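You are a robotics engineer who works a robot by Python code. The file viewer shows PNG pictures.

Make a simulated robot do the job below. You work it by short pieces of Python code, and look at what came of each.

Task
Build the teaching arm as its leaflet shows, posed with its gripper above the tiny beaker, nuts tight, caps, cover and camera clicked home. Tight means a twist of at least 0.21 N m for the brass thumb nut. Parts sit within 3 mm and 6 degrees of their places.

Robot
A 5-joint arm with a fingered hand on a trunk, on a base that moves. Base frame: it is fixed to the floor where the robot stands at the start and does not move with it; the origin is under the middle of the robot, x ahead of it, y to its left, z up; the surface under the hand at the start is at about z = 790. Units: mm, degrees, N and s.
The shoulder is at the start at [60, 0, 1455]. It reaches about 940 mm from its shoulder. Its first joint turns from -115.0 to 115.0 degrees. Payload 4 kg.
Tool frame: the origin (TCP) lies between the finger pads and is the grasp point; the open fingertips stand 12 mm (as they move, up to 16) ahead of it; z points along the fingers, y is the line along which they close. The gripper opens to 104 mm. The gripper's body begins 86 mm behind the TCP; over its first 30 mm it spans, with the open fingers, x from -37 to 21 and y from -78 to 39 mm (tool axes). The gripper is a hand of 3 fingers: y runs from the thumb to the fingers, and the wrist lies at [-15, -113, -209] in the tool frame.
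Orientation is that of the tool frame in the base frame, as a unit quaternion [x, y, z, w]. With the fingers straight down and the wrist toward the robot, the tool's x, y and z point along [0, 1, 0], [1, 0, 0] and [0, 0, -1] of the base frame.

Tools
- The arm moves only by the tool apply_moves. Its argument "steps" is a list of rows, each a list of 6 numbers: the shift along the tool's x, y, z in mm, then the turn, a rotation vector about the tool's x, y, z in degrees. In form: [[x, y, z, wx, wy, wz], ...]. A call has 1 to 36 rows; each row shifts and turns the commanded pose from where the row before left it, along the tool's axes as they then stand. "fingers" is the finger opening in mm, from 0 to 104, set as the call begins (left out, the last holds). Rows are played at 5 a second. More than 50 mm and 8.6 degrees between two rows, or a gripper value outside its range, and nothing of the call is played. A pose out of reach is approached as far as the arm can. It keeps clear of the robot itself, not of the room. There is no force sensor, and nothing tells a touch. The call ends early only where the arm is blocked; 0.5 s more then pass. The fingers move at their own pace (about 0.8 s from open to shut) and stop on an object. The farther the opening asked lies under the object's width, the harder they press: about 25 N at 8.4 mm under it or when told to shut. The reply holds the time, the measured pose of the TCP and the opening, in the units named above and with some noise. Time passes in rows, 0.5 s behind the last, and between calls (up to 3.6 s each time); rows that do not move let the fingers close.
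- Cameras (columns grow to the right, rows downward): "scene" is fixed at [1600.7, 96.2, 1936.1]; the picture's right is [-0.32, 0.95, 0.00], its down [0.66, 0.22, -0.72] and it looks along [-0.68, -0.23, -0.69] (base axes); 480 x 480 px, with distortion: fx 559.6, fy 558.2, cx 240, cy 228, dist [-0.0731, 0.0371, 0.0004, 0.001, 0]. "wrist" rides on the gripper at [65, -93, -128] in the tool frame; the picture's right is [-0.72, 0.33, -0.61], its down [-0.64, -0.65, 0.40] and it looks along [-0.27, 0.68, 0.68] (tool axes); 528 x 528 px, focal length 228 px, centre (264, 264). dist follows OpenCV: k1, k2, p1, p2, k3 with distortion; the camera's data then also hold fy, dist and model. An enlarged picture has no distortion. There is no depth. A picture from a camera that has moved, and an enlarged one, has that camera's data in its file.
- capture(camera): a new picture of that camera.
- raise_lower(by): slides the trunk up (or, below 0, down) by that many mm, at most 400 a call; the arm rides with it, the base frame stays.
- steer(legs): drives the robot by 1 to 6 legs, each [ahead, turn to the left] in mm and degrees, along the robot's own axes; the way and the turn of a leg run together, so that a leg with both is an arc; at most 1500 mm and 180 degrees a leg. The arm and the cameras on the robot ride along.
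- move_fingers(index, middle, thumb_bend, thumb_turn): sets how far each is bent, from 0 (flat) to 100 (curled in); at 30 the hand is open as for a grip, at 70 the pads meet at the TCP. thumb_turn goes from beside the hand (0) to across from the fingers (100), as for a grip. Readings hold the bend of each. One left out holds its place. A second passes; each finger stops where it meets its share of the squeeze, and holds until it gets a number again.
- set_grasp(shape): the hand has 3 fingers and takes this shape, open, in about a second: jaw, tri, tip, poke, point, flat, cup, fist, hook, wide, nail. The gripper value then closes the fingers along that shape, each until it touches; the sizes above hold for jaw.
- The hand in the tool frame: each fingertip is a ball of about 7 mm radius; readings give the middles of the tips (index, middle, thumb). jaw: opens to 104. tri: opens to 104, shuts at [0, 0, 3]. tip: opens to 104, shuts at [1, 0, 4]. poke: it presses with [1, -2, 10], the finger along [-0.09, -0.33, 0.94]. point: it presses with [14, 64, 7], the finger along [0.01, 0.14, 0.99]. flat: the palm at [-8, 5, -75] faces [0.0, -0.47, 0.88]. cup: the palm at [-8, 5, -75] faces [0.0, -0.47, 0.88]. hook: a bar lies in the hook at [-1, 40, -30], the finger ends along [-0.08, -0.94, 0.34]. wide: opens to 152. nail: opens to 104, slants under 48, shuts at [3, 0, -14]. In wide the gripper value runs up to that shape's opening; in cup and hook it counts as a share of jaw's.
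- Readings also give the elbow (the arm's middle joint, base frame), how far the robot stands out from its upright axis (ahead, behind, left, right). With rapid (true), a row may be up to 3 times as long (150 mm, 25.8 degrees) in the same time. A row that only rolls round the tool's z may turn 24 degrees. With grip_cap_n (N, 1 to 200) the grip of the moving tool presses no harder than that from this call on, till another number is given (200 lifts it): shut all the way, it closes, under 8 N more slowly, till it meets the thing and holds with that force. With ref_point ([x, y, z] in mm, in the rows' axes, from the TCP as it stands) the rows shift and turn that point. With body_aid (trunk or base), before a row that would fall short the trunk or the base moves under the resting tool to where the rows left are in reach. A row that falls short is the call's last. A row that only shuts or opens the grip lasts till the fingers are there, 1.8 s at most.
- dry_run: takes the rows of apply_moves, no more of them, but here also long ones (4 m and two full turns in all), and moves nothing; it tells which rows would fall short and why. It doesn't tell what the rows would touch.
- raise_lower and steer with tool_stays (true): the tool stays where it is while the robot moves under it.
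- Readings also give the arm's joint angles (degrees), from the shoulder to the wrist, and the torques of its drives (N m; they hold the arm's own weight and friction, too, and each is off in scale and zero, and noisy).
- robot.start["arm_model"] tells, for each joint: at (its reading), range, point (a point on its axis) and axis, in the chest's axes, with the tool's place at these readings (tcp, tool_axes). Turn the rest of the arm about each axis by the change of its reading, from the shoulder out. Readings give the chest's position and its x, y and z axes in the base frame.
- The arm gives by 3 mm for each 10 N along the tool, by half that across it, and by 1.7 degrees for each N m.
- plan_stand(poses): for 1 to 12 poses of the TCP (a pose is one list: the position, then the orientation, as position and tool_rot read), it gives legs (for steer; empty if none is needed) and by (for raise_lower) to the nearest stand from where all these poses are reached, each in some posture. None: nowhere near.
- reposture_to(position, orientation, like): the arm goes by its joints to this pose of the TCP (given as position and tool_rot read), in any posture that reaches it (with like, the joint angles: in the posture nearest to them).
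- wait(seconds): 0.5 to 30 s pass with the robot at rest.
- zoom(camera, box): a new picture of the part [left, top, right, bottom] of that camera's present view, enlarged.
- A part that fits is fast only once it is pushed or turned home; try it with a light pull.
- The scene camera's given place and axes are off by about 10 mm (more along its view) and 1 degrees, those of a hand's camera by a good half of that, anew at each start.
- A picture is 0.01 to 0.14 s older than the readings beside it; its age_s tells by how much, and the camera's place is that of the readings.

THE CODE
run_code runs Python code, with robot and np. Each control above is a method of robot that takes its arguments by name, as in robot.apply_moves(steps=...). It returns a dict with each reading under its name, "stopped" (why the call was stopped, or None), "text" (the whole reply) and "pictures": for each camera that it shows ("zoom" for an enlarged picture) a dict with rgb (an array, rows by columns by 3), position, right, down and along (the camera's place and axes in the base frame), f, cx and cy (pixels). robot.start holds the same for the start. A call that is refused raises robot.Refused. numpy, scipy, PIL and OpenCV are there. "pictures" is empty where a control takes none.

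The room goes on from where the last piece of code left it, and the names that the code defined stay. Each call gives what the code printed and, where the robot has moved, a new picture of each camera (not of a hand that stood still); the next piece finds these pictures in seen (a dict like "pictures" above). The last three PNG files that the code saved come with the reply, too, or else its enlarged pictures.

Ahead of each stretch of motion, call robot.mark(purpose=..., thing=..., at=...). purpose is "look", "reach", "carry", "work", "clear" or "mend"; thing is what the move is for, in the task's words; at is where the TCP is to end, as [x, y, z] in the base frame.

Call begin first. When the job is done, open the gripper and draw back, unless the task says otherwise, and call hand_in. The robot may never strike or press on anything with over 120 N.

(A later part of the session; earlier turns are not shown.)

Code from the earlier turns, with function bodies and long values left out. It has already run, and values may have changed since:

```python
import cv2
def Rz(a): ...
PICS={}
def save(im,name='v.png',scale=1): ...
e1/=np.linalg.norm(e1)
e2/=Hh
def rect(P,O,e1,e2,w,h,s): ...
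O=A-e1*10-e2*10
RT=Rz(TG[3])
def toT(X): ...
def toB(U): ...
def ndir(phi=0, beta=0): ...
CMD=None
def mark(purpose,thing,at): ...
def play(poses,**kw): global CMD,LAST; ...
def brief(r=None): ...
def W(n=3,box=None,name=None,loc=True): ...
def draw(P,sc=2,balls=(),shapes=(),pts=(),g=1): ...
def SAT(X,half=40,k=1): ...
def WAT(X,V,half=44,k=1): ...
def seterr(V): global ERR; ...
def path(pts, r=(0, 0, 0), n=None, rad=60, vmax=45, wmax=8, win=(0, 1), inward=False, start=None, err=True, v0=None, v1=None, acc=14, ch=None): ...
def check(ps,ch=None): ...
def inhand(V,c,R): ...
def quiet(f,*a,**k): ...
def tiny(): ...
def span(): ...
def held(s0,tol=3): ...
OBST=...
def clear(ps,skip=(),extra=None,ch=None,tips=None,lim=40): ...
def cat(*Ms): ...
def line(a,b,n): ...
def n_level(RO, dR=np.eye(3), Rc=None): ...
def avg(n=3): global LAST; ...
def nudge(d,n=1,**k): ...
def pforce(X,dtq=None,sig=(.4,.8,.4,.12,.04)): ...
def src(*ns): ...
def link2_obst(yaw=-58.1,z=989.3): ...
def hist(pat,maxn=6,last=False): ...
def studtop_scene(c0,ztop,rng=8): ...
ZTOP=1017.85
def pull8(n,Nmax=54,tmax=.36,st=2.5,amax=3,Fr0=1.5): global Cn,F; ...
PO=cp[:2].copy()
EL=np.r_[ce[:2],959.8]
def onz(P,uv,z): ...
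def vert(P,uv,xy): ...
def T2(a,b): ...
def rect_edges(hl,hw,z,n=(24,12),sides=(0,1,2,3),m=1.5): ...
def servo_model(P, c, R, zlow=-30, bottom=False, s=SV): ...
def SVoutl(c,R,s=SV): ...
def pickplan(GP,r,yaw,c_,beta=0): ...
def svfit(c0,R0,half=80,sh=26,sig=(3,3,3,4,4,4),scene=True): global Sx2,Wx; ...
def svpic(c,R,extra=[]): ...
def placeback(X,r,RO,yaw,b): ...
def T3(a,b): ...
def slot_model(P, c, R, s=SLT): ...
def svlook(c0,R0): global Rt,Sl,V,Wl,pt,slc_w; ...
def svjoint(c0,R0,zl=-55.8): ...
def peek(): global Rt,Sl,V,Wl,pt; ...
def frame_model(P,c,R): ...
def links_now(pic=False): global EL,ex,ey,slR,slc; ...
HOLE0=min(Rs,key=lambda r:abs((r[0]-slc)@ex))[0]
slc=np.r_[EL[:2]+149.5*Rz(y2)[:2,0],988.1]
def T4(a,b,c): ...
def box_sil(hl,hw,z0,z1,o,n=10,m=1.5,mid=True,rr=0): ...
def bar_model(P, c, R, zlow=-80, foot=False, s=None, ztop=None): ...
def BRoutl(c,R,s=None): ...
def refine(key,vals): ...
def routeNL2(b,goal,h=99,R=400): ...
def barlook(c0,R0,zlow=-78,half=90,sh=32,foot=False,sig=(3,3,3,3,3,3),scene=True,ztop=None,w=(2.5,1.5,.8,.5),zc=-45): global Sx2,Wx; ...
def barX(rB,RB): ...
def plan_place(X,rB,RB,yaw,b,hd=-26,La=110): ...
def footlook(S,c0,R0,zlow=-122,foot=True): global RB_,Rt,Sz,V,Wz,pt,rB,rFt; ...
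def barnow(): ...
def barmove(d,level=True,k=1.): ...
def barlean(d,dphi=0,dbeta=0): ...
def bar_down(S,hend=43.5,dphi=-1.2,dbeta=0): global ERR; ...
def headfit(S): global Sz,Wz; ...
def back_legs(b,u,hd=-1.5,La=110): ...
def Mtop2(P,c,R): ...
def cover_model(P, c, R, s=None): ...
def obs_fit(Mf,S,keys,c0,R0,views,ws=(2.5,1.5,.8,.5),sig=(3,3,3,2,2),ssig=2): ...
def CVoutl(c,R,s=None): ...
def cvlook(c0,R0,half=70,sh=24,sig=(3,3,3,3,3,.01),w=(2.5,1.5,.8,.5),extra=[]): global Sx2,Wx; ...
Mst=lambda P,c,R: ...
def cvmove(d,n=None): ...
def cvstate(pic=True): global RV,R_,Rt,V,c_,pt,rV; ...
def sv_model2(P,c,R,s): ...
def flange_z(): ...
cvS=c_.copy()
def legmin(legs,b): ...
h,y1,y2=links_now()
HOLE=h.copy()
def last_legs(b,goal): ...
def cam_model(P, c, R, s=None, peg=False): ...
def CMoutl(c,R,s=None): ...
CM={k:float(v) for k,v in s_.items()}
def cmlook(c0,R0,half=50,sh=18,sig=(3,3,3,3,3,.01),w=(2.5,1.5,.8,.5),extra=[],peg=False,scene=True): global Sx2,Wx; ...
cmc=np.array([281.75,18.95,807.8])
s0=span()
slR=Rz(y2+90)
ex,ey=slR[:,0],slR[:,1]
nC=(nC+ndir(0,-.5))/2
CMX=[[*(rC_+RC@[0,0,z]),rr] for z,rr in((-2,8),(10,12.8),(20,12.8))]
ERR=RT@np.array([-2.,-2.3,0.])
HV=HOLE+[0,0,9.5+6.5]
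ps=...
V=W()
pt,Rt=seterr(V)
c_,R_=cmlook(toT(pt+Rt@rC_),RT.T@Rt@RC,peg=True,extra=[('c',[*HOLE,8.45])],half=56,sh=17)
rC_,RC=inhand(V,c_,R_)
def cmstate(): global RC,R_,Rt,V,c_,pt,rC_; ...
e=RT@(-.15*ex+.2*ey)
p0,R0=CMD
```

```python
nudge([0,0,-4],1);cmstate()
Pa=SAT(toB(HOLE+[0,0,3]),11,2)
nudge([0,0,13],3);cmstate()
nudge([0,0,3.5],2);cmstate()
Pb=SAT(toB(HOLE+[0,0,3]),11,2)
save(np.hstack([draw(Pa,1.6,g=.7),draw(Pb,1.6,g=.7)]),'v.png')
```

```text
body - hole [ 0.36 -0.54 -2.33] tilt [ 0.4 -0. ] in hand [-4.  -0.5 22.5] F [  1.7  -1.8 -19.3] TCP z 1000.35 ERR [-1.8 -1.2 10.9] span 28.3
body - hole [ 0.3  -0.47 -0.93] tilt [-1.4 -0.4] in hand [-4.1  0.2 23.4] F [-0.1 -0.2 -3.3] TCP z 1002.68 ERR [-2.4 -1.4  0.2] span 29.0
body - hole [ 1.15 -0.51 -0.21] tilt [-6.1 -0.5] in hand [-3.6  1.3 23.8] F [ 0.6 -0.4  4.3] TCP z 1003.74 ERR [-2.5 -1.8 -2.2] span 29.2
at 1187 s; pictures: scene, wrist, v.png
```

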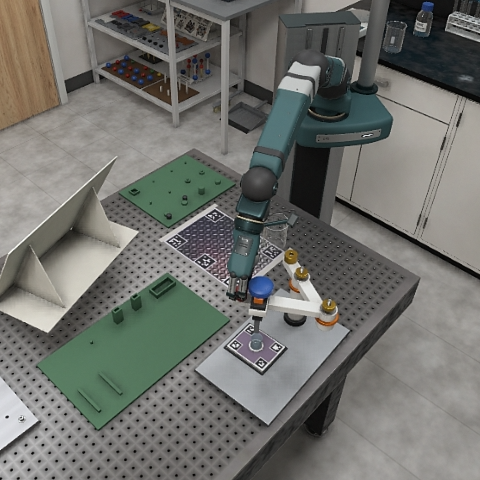

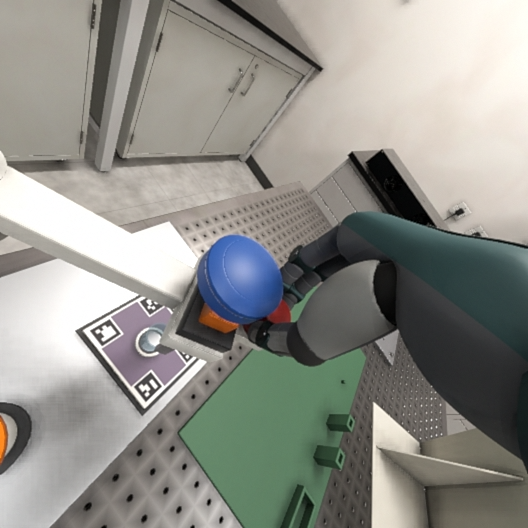

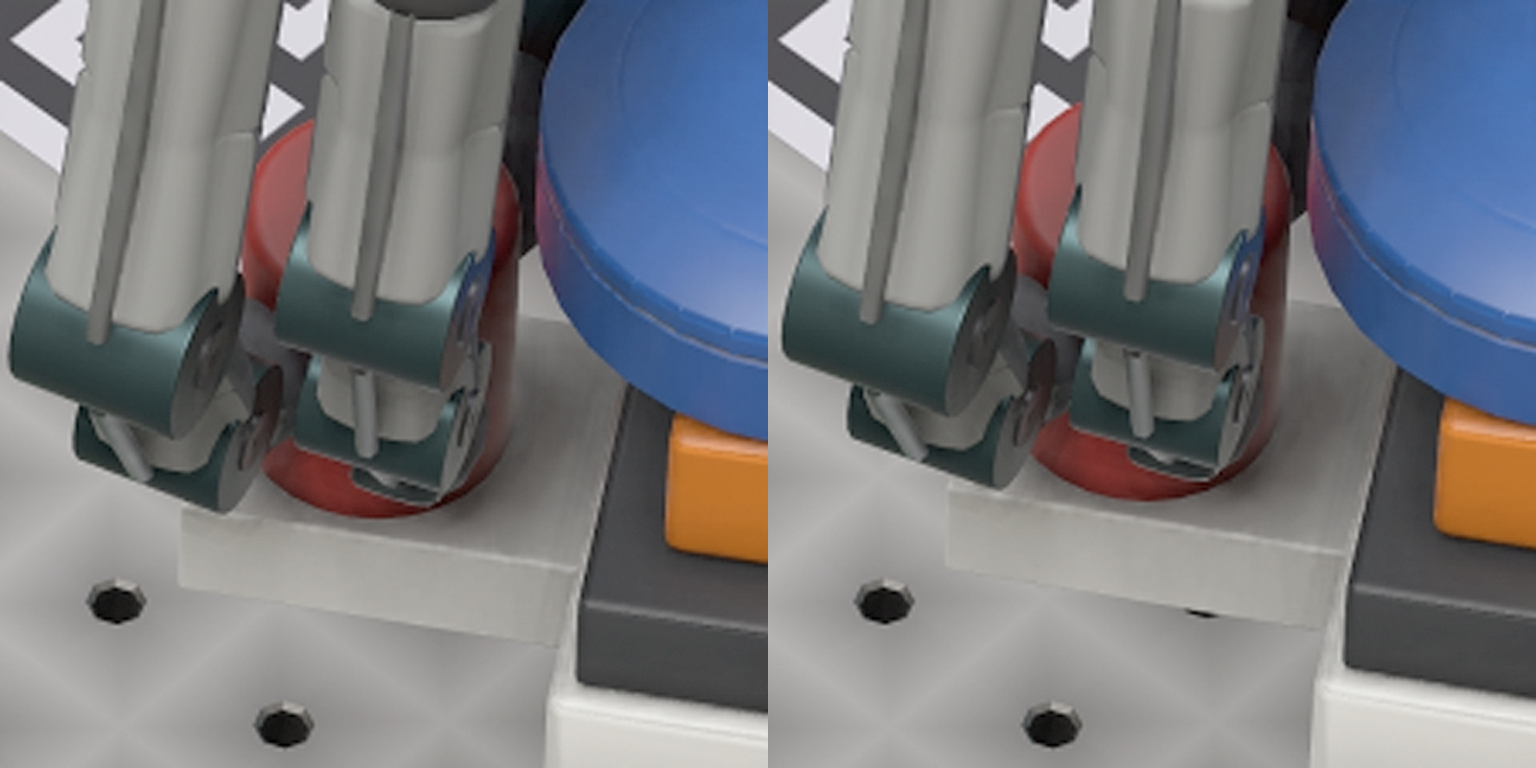

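```python
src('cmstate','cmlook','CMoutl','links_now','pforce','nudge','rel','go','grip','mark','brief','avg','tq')
hist('.',4,last=True)
tiny()
```

```text
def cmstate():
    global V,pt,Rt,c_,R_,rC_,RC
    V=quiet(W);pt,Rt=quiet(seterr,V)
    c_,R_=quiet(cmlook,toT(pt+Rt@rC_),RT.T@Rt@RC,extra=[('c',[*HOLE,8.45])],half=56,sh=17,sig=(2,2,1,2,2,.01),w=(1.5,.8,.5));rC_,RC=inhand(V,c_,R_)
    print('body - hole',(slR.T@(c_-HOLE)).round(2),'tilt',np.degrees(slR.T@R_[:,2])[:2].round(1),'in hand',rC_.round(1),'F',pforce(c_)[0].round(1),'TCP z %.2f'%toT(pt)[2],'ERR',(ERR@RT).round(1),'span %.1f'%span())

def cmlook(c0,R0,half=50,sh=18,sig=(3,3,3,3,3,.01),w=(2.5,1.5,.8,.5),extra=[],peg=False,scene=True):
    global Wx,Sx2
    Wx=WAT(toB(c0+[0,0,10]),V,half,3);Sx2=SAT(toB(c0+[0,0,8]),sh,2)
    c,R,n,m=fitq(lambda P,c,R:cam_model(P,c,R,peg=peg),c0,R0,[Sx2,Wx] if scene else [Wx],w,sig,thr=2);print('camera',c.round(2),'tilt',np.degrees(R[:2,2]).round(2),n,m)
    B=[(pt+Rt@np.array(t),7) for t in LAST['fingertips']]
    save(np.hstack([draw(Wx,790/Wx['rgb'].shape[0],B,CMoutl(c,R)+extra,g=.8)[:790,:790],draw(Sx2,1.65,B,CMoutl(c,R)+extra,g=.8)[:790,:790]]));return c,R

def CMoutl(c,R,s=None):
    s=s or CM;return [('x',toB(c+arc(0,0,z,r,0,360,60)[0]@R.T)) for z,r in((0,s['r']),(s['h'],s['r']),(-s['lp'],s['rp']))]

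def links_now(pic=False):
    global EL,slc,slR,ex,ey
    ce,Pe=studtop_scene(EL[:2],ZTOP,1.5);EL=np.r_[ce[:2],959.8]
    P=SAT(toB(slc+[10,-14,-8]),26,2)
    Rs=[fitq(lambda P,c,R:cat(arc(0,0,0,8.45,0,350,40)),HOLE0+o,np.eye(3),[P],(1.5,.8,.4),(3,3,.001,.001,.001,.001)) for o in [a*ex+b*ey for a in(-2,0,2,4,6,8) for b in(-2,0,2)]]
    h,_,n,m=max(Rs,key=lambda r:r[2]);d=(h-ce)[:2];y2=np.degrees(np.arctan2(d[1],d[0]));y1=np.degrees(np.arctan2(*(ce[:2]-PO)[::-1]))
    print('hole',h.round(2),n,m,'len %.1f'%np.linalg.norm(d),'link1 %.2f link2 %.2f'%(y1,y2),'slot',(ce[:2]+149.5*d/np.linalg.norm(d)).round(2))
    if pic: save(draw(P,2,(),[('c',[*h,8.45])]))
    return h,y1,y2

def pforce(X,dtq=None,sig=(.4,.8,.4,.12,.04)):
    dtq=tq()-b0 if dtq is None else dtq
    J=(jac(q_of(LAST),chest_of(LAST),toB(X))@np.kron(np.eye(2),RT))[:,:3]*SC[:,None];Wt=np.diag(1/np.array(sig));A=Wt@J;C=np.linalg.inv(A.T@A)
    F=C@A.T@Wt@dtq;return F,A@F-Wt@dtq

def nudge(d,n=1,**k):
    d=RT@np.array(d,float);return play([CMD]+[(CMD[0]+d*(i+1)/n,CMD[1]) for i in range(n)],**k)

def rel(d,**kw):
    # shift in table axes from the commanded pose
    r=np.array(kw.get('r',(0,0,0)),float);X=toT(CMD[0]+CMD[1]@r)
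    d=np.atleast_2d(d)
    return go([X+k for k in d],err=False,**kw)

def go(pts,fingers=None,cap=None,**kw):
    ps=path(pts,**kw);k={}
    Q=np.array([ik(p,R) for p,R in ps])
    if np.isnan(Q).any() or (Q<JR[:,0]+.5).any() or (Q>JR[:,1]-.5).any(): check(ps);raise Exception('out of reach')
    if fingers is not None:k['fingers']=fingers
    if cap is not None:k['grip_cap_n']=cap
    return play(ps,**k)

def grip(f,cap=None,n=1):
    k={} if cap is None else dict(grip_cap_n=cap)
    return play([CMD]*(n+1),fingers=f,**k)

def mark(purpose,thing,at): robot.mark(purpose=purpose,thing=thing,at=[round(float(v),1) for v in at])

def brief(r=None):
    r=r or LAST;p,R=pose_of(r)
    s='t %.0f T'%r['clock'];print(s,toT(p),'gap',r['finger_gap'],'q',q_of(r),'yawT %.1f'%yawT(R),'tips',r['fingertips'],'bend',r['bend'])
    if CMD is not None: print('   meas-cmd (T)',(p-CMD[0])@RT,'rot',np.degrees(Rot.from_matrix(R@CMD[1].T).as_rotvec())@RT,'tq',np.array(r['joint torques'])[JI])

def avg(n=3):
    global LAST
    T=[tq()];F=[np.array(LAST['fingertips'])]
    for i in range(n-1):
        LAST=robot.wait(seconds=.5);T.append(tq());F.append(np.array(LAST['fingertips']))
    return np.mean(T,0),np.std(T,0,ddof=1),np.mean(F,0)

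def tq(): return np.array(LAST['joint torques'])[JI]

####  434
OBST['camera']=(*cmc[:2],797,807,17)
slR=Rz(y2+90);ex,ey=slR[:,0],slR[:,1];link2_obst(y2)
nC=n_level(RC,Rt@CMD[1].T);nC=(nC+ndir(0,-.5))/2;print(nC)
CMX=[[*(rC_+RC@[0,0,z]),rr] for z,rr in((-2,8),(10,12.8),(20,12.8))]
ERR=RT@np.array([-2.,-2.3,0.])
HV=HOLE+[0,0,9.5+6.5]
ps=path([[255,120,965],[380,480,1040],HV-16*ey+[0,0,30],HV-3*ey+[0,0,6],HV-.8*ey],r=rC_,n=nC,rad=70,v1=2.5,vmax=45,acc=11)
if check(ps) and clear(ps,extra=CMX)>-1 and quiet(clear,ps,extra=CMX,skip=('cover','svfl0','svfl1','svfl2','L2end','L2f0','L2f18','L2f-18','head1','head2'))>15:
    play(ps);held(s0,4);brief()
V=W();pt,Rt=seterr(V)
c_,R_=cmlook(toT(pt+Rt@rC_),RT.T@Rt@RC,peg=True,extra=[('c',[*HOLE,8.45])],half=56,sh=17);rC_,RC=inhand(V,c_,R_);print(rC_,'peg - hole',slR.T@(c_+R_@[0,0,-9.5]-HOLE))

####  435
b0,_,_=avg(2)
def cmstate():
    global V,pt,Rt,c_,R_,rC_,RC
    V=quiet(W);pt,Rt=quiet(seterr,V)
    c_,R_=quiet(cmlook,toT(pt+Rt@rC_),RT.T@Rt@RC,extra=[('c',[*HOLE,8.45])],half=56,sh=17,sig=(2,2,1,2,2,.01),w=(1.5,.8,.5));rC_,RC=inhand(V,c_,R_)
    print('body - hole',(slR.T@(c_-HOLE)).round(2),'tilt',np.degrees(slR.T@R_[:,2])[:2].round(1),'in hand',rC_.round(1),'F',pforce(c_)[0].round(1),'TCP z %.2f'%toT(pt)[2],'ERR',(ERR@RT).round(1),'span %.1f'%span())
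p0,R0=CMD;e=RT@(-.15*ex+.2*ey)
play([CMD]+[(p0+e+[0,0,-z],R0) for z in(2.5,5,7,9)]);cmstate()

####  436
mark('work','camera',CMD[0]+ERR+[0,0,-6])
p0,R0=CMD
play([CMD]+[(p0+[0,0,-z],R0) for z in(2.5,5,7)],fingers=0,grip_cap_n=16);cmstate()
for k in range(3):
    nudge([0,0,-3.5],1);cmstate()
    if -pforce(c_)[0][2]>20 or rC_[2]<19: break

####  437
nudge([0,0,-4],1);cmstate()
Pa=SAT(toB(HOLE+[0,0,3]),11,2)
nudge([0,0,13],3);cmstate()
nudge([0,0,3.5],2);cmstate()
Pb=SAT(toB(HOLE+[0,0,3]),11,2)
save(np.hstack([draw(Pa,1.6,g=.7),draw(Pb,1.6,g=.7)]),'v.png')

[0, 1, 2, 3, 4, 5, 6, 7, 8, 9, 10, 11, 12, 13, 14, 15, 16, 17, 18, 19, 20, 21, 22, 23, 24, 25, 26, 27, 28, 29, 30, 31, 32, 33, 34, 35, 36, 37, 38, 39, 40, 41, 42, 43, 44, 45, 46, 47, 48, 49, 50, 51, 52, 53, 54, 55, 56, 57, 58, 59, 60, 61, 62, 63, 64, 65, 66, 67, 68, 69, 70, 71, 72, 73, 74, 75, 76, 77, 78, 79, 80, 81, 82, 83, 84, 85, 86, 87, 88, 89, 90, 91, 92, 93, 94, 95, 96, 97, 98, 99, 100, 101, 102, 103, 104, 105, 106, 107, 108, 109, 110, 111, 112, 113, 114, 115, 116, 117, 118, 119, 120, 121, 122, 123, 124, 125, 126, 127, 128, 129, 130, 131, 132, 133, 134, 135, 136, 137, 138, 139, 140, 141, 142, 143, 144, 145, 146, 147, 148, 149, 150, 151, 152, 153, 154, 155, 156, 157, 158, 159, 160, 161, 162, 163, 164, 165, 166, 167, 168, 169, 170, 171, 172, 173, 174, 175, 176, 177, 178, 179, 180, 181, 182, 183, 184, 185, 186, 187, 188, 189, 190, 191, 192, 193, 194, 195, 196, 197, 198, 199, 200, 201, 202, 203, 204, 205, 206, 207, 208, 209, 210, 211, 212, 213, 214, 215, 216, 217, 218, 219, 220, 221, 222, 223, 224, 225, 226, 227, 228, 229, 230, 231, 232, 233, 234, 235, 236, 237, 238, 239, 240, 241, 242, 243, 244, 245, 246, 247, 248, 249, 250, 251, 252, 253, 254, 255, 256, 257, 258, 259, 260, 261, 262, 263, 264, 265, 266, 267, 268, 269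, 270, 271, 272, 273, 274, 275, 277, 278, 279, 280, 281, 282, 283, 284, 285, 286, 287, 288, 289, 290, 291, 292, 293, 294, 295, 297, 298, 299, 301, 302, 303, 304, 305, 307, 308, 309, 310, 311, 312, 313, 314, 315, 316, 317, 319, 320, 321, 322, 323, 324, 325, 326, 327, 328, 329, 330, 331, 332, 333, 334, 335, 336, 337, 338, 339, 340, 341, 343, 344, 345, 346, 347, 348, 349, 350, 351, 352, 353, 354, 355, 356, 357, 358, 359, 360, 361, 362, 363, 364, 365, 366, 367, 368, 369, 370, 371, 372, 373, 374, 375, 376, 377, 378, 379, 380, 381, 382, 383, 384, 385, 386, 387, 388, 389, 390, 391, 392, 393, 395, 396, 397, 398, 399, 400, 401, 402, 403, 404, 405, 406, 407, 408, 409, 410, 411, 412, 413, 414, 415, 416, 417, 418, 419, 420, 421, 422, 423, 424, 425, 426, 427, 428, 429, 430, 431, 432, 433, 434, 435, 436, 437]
at 1187 s; pictures: none.png
```

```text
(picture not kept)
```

```python
save(rect(PICS['w2L'],O,e1,e2,420,300,3.6),'a.png')
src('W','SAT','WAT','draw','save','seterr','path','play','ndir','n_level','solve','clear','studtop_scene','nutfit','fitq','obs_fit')
S=robot.capture(camera='scene')['pictures']['scene'];save(cv2.resize(S['rgb'],None,fx=2,fy=2,interpolation=cv2.INTER_CUBIC),'b.png')
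V=W();save(cv2.resize(V['rgb'],None,fx=1.8,fy=1.8,interpolation=cv2.INTER_CUBIC),'c.png')
```

```text
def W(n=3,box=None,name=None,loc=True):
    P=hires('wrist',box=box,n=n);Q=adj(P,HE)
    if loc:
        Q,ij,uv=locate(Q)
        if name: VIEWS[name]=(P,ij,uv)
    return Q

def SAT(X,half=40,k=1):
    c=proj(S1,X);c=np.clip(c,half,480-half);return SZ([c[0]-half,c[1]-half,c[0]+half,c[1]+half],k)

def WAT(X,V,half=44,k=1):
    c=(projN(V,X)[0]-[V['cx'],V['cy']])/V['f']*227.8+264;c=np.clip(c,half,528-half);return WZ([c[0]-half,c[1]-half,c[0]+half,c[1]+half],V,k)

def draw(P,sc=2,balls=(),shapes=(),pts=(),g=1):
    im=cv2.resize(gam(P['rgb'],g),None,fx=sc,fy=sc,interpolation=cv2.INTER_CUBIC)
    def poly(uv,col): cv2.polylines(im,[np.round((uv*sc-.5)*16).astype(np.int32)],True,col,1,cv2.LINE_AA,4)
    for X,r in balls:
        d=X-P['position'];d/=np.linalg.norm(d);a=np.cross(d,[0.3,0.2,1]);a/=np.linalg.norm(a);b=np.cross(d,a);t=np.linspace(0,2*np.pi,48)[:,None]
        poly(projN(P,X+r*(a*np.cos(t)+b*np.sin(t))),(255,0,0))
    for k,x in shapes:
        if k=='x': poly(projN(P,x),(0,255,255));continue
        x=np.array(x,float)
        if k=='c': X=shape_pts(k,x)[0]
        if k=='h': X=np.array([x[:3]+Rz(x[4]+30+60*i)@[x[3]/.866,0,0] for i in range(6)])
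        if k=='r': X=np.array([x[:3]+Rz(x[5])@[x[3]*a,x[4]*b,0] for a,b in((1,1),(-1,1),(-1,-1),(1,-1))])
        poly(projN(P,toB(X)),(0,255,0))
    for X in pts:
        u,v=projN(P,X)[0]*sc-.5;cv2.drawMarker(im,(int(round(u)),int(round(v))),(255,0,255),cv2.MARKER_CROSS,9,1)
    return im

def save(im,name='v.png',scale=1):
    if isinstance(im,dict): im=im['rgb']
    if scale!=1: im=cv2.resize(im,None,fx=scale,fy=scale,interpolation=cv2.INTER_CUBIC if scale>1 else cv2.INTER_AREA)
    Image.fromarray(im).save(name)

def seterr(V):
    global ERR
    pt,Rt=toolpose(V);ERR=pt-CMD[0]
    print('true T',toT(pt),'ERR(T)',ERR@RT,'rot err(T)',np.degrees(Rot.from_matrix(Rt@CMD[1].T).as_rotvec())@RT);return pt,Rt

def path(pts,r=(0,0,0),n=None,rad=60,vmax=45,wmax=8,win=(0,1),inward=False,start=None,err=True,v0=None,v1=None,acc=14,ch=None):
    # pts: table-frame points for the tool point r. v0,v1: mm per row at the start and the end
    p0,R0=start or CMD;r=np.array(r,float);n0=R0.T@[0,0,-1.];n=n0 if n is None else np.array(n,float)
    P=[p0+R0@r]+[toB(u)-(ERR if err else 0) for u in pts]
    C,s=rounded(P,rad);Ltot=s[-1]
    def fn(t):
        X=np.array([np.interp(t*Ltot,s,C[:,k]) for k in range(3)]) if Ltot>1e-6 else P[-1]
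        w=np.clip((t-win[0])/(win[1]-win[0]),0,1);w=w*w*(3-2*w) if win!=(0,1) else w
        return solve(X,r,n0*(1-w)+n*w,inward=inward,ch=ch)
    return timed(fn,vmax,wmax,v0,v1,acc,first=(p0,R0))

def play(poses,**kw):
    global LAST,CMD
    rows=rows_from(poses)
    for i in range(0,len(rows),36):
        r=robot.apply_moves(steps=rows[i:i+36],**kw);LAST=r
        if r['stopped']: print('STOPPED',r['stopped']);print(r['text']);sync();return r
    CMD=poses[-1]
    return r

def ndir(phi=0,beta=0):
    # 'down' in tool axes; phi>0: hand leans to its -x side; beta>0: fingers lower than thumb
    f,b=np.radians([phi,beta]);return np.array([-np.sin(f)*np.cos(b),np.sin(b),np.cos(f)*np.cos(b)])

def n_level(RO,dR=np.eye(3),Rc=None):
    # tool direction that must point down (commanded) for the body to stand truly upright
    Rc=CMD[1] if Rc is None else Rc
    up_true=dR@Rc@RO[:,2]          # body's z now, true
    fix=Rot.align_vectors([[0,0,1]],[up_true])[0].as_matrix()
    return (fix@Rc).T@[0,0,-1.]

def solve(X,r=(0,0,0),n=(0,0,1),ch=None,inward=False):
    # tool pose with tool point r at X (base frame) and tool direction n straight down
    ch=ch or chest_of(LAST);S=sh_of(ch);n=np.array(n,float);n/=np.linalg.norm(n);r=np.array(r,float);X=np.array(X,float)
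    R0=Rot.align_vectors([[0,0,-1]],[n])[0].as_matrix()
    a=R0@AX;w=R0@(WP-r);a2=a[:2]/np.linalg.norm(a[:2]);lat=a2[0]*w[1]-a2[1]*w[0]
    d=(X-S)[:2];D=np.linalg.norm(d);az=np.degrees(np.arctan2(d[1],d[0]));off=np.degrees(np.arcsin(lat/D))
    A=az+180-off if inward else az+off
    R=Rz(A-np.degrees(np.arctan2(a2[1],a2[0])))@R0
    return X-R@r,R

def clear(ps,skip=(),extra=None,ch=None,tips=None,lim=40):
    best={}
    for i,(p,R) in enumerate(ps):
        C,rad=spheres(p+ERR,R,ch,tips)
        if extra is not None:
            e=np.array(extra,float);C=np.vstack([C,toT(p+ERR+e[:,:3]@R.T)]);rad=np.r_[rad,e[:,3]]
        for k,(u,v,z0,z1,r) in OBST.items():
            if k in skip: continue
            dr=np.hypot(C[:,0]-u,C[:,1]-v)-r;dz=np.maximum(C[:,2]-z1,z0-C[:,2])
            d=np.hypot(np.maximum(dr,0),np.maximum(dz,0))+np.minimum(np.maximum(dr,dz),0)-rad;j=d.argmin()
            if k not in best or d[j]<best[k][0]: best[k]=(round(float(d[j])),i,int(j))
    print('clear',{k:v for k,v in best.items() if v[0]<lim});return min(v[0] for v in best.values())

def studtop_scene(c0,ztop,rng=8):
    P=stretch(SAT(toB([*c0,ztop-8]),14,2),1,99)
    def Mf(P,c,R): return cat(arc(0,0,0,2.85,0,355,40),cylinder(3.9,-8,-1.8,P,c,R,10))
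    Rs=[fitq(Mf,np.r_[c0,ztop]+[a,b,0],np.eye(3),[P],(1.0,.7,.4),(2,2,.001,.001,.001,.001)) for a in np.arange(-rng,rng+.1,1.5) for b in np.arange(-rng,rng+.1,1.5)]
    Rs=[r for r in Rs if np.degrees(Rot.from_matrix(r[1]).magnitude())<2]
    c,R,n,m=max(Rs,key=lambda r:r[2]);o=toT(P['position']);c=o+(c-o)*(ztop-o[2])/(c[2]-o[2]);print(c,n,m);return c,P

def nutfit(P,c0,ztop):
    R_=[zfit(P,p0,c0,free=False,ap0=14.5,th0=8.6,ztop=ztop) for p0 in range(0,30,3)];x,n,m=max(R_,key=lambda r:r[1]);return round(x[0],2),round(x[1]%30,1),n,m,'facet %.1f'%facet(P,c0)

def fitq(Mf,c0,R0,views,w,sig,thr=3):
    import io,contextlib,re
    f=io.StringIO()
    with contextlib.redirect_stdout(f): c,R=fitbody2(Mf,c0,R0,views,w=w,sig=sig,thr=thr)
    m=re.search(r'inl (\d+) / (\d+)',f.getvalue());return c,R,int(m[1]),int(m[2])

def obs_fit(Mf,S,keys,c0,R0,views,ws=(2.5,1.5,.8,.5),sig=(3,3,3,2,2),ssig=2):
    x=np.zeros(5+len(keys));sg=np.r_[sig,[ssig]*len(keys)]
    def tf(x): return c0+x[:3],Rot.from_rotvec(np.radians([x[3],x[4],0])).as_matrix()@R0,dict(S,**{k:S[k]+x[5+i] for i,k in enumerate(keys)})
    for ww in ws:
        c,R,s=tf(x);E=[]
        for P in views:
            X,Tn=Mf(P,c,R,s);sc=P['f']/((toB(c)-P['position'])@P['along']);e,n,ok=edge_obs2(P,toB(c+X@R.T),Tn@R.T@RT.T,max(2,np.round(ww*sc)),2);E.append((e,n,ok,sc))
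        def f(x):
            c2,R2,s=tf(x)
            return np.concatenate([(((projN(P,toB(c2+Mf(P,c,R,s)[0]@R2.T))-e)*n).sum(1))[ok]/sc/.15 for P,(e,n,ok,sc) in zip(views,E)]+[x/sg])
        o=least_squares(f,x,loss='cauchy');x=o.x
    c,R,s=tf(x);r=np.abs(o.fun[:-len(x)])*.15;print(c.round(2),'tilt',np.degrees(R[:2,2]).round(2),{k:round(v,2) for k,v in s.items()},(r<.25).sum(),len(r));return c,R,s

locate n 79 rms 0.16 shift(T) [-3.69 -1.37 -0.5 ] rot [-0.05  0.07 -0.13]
at 1187 s; pictures: a.png, b.png
```

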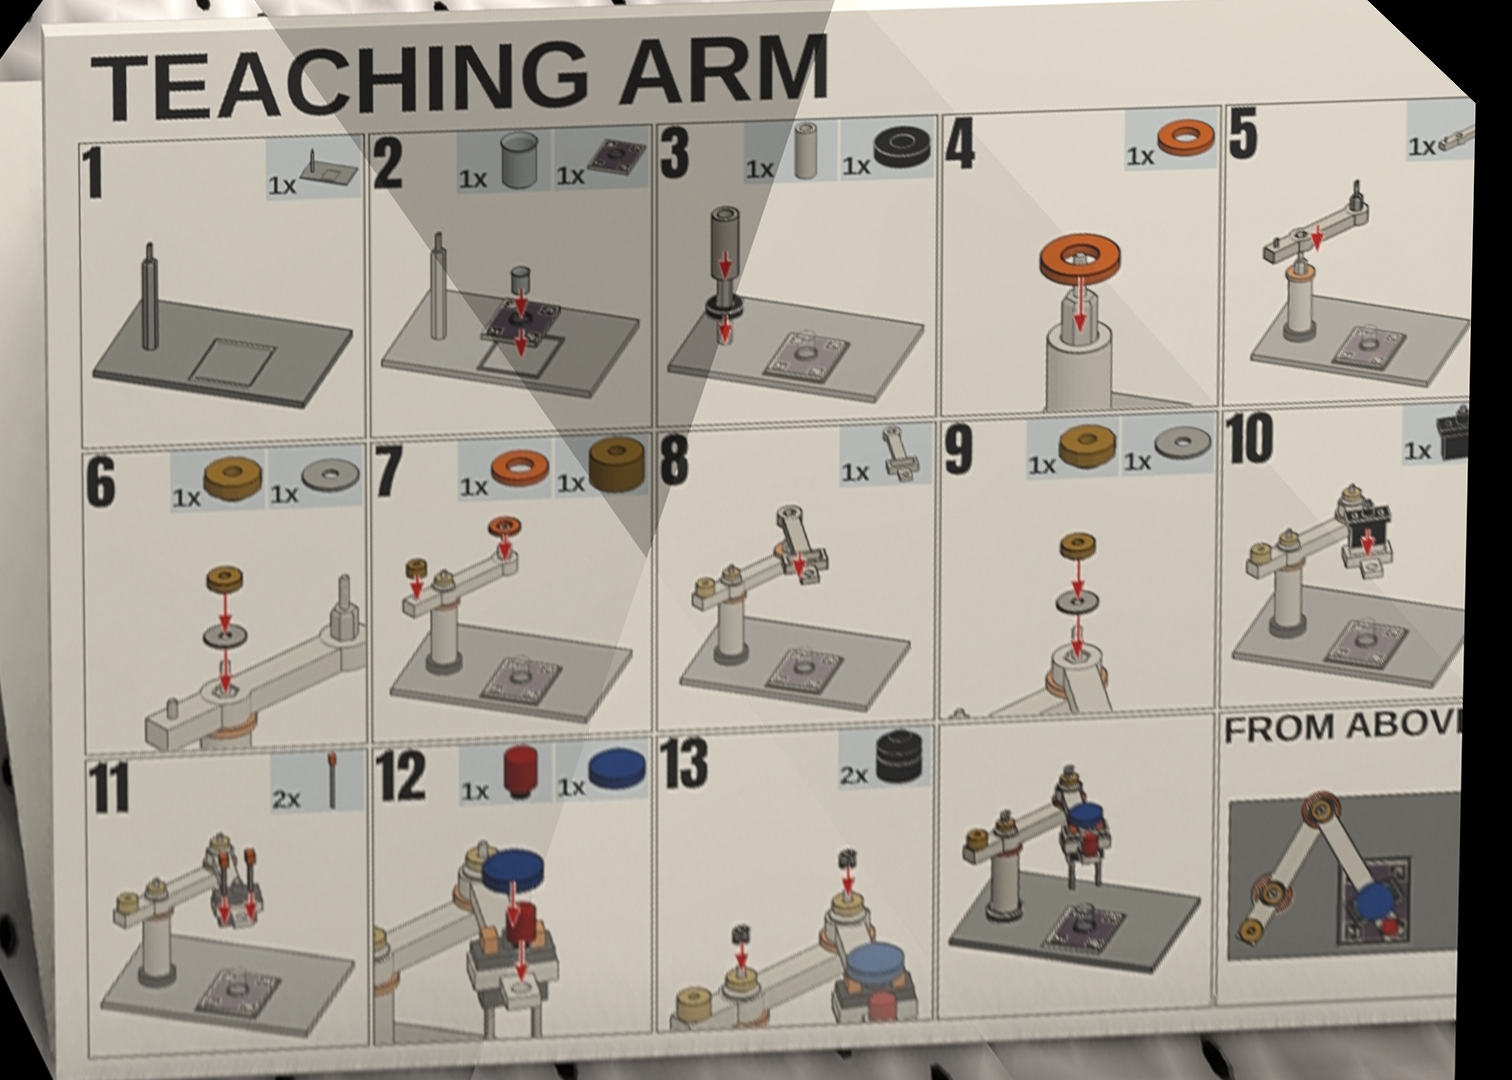

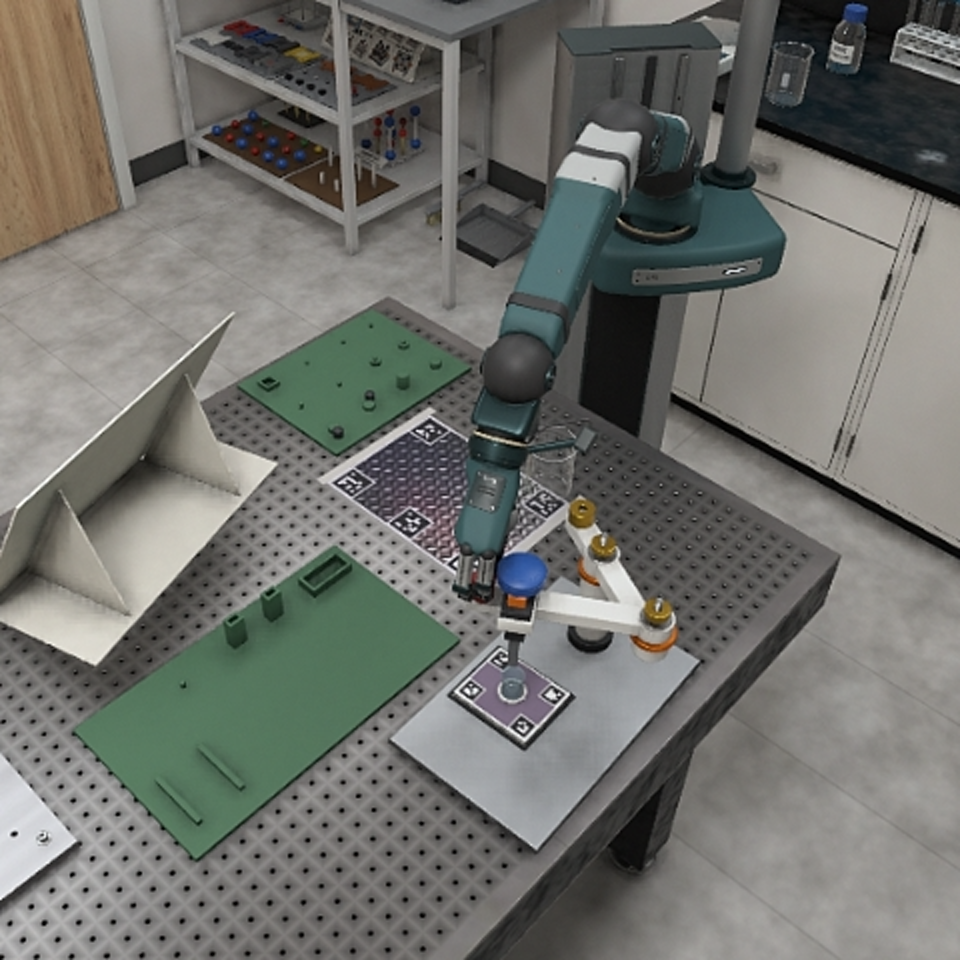

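```python
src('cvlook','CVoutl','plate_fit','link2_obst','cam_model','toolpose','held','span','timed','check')
hist('links_now',6,last=True)
print(HOLE,HOLE0,EL,slc,PO,c_,rC_,CM)
save(cv2.resize(V['rgb'],None,fx=1,fy=1),'c.png')
```

```text
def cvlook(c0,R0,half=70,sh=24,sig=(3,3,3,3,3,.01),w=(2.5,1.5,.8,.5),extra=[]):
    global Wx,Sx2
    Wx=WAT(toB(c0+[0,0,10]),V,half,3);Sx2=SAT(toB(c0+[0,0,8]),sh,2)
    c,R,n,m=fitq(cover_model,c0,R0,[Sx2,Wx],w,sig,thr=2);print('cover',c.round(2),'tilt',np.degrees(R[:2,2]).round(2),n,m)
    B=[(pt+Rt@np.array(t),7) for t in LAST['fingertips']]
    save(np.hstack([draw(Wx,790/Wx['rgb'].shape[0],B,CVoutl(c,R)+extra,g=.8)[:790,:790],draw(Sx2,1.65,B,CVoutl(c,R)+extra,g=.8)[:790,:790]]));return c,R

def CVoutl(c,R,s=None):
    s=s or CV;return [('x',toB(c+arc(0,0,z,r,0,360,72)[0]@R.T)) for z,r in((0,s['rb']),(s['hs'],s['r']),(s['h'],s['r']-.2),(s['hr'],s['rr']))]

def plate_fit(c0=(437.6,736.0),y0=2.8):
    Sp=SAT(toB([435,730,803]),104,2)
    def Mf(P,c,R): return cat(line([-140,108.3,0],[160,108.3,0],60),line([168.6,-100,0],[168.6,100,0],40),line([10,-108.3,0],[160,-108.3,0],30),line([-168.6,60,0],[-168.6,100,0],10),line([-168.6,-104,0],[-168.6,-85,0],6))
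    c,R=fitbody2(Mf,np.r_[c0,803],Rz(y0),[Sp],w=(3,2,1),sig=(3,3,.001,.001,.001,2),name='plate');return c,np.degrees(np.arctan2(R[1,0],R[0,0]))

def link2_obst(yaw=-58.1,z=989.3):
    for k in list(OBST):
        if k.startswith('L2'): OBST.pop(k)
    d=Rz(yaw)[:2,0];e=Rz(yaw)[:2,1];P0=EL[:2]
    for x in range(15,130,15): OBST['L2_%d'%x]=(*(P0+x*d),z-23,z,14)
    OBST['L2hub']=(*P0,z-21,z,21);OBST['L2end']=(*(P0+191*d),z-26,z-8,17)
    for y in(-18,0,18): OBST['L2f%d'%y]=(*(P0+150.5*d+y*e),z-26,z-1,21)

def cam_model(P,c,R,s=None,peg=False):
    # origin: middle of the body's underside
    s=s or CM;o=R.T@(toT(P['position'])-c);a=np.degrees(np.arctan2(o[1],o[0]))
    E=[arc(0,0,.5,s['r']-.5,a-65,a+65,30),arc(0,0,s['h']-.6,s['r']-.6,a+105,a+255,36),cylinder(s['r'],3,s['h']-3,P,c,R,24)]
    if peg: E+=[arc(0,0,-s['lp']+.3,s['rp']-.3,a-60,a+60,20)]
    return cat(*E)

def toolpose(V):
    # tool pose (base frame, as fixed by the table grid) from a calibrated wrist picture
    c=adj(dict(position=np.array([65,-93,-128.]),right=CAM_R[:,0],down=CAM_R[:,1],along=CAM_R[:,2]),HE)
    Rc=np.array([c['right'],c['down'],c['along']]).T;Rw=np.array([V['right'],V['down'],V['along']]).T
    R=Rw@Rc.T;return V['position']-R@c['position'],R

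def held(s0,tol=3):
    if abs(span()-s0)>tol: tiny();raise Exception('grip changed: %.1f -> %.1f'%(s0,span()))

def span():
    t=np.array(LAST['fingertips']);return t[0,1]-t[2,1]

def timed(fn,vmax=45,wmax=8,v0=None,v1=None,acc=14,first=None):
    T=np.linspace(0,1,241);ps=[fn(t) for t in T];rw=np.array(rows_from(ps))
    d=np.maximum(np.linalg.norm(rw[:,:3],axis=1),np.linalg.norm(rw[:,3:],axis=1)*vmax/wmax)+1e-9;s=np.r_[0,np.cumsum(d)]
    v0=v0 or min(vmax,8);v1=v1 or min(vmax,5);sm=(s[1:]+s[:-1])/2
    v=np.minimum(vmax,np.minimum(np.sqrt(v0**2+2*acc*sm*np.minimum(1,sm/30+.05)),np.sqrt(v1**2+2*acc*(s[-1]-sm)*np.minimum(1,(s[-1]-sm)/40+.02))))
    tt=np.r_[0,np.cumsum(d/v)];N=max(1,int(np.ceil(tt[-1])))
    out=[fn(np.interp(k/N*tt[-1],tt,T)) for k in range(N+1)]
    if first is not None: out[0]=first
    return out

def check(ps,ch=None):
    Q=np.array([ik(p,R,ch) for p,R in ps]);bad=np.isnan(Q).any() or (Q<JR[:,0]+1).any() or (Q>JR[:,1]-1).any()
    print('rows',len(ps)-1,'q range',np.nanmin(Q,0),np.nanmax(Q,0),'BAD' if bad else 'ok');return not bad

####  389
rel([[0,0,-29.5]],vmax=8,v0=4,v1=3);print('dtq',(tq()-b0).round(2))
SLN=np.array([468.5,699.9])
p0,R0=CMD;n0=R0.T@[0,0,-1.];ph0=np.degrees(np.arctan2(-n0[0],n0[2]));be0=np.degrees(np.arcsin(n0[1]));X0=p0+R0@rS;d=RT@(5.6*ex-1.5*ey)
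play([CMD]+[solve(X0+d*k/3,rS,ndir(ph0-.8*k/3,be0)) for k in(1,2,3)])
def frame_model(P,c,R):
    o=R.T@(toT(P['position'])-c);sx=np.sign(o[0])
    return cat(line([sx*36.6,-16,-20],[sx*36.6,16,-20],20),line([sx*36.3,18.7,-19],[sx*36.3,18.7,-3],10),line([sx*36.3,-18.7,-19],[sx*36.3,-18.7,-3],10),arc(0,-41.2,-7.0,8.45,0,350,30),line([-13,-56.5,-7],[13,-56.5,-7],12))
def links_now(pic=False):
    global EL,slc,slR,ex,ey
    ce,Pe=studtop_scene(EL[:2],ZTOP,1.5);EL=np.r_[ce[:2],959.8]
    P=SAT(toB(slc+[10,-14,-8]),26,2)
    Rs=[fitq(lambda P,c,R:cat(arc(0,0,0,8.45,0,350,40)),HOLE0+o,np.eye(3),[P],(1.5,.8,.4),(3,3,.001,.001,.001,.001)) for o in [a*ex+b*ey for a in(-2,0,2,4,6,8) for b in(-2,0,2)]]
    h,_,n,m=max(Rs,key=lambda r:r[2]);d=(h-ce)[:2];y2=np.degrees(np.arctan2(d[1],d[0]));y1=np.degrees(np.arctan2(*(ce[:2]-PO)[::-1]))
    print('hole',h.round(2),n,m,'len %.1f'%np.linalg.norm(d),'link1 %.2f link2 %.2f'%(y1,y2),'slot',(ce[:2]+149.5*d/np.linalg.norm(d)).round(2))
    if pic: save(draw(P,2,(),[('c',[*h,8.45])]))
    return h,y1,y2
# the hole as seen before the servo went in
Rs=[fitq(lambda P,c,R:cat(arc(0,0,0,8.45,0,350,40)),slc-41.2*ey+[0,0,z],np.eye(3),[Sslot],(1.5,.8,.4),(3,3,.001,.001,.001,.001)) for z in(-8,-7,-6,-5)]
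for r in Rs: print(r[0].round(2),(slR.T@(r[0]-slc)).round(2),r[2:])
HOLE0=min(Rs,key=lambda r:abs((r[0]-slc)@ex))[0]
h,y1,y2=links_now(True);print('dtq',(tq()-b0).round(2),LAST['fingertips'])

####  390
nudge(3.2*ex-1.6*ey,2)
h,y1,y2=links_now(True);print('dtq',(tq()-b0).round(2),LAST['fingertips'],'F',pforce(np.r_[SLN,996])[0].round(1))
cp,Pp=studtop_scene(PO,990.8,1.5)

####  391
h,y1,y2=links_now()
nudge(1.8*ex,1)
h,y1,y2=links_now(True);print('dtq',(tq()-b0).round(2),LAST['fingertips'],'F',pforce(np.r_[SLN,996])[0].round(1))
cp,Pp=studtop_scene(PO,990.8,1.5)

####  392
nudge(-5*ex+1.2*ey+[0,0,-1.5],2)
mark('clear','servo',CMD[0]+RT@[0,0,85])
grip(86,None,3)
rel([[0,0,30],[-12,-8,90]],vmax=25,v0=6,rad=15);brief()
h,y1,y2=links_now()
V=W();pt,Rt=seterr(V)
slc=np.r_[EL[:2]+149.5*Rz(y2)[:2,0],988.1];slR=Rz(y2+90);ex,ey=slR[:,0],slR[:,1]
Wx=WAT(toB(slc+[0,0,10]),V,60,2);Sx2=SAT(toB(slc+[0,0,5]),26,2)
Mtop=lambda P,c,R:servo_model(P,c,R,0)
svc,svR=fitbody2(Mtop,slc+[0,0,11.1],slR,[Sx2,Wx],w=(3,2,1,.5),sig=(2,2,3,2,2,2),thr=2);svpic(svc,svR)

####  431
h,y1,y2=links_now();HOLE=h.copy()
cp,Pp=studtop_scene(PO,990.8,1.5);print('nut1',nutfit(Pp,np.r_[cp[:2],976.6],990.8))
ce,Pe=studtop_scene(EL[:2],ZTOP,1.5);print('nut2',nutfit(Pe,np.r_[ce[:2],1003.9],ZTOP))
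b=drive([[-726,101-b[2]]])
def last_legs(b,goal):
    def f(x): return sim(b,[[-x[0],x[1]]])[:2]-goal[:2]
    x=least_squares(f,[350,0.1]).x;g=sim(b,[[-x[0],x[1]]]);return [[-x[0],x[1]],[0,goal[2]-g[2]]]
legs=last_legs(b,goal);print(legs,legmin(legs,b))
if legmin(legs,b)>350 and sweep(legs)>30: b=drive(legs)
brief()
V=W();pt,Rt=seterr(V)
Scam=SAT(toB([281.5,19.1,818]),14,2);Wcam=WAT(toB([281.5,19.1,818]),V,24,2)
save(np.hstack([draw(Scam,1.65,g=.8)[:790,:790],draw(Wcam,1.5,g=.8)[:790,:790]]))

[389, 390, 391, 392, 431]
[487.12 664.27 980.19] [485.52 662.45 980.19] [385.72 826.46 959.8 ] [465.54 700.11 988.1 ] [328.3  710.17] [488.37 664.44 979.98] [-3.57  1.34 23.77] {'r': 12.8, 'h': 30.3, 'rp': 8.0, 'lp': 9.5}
at 1187 s; pictures: c.png
```

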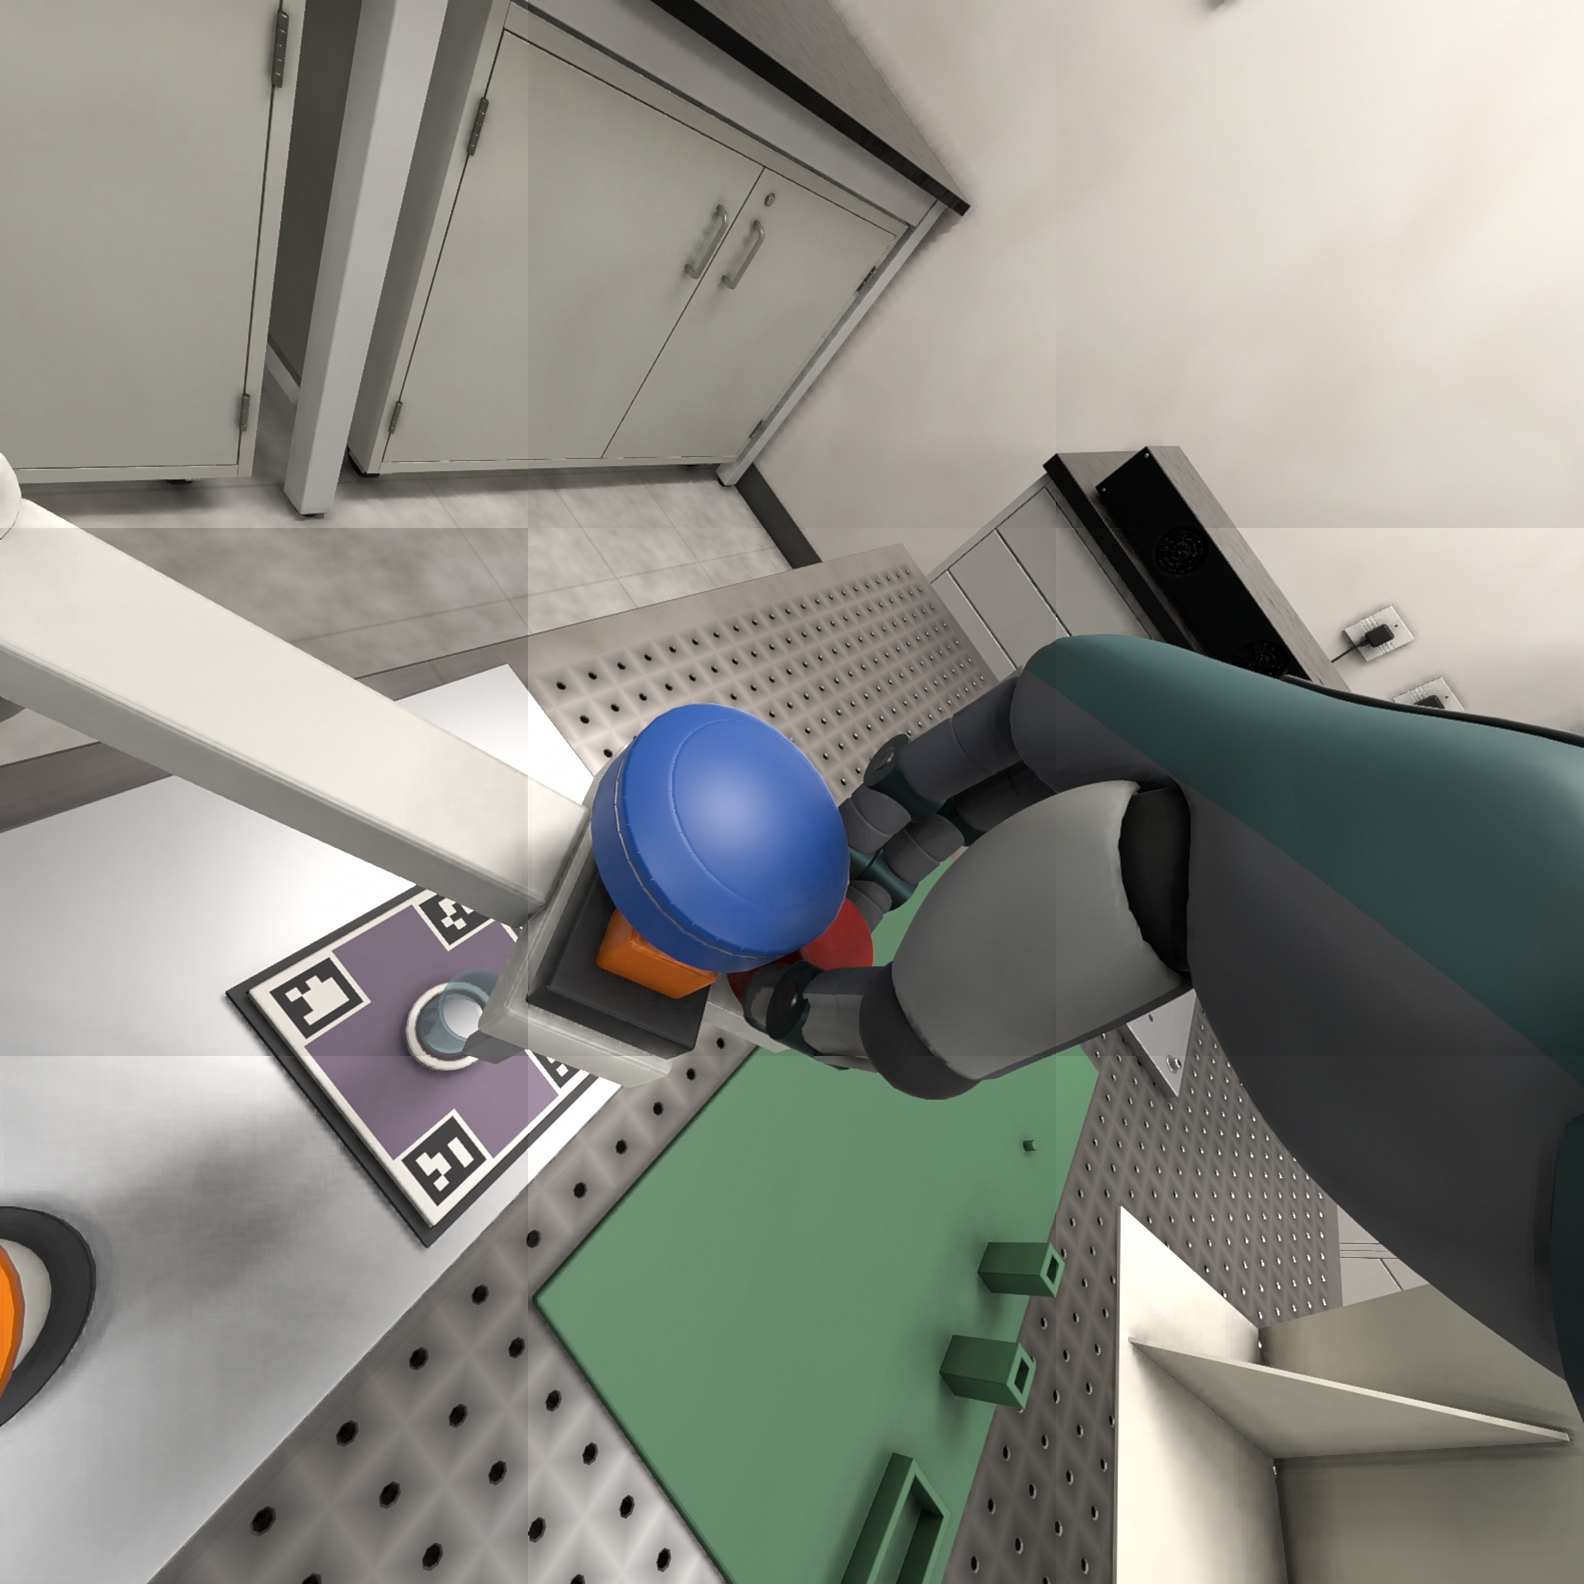

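```python
pt,Rt=seterr(V)
ce,Pe=studtop_scene(EL[:2],ZTOP,1.5);cp,Pp=studtop_scene(PO,990.8,1.5)
L2=dict(w=12.,zb=-18.)
def l2_model(P,c,R,s=None):
    s=s or L2;o=R.T@(toT(P['position'])-c);sy=np.sign(o[1]);w=s['w']
    return cat(line([35,-sy*w,0],[118,-sy*w,0],40),line([35,sy*w,s['zb']],[118,sy*w,s['zb']],40))
Sl=SAT(toB([*(ce[:2]+80*Rz(-58)[:2,0]),985]),44,2)
def l2out(c,R,s): return [('x',toB(c+np.array([[25,y,z],[125,y,z]])@R.T)) for y in(-s['w'],s['w']) for z in(0,s['zb'])]
c0=np.r_[ce[:2],987];R0=Rz(-57.7)
Wl=WAT(toB([*(ce[:2]+80*Rz(-58)[:2,0]),985]),V,110,2)
print(cvS)
save(np.hstack([draw(Sl,1.65,(),l2out(c0,R0,L2),g=1.5)[:790,:790],draw(Wl,1.5,(),l2out(c0,R0,L2),g=1.5)[:790,:790]]))
```

```text
true T [ 485.44  667.01 1003.71] ERR(T) [-2.53 -1.77 -2.23] rot err(T) [0.05 0.02 0.01]
[ 386.32  826.06 1017.85] 58 58
[328.3  710.16 990.8 ] 58 58
[ 465.5   699.73 1017.25]
at 1187 s; pictures: v.png
```

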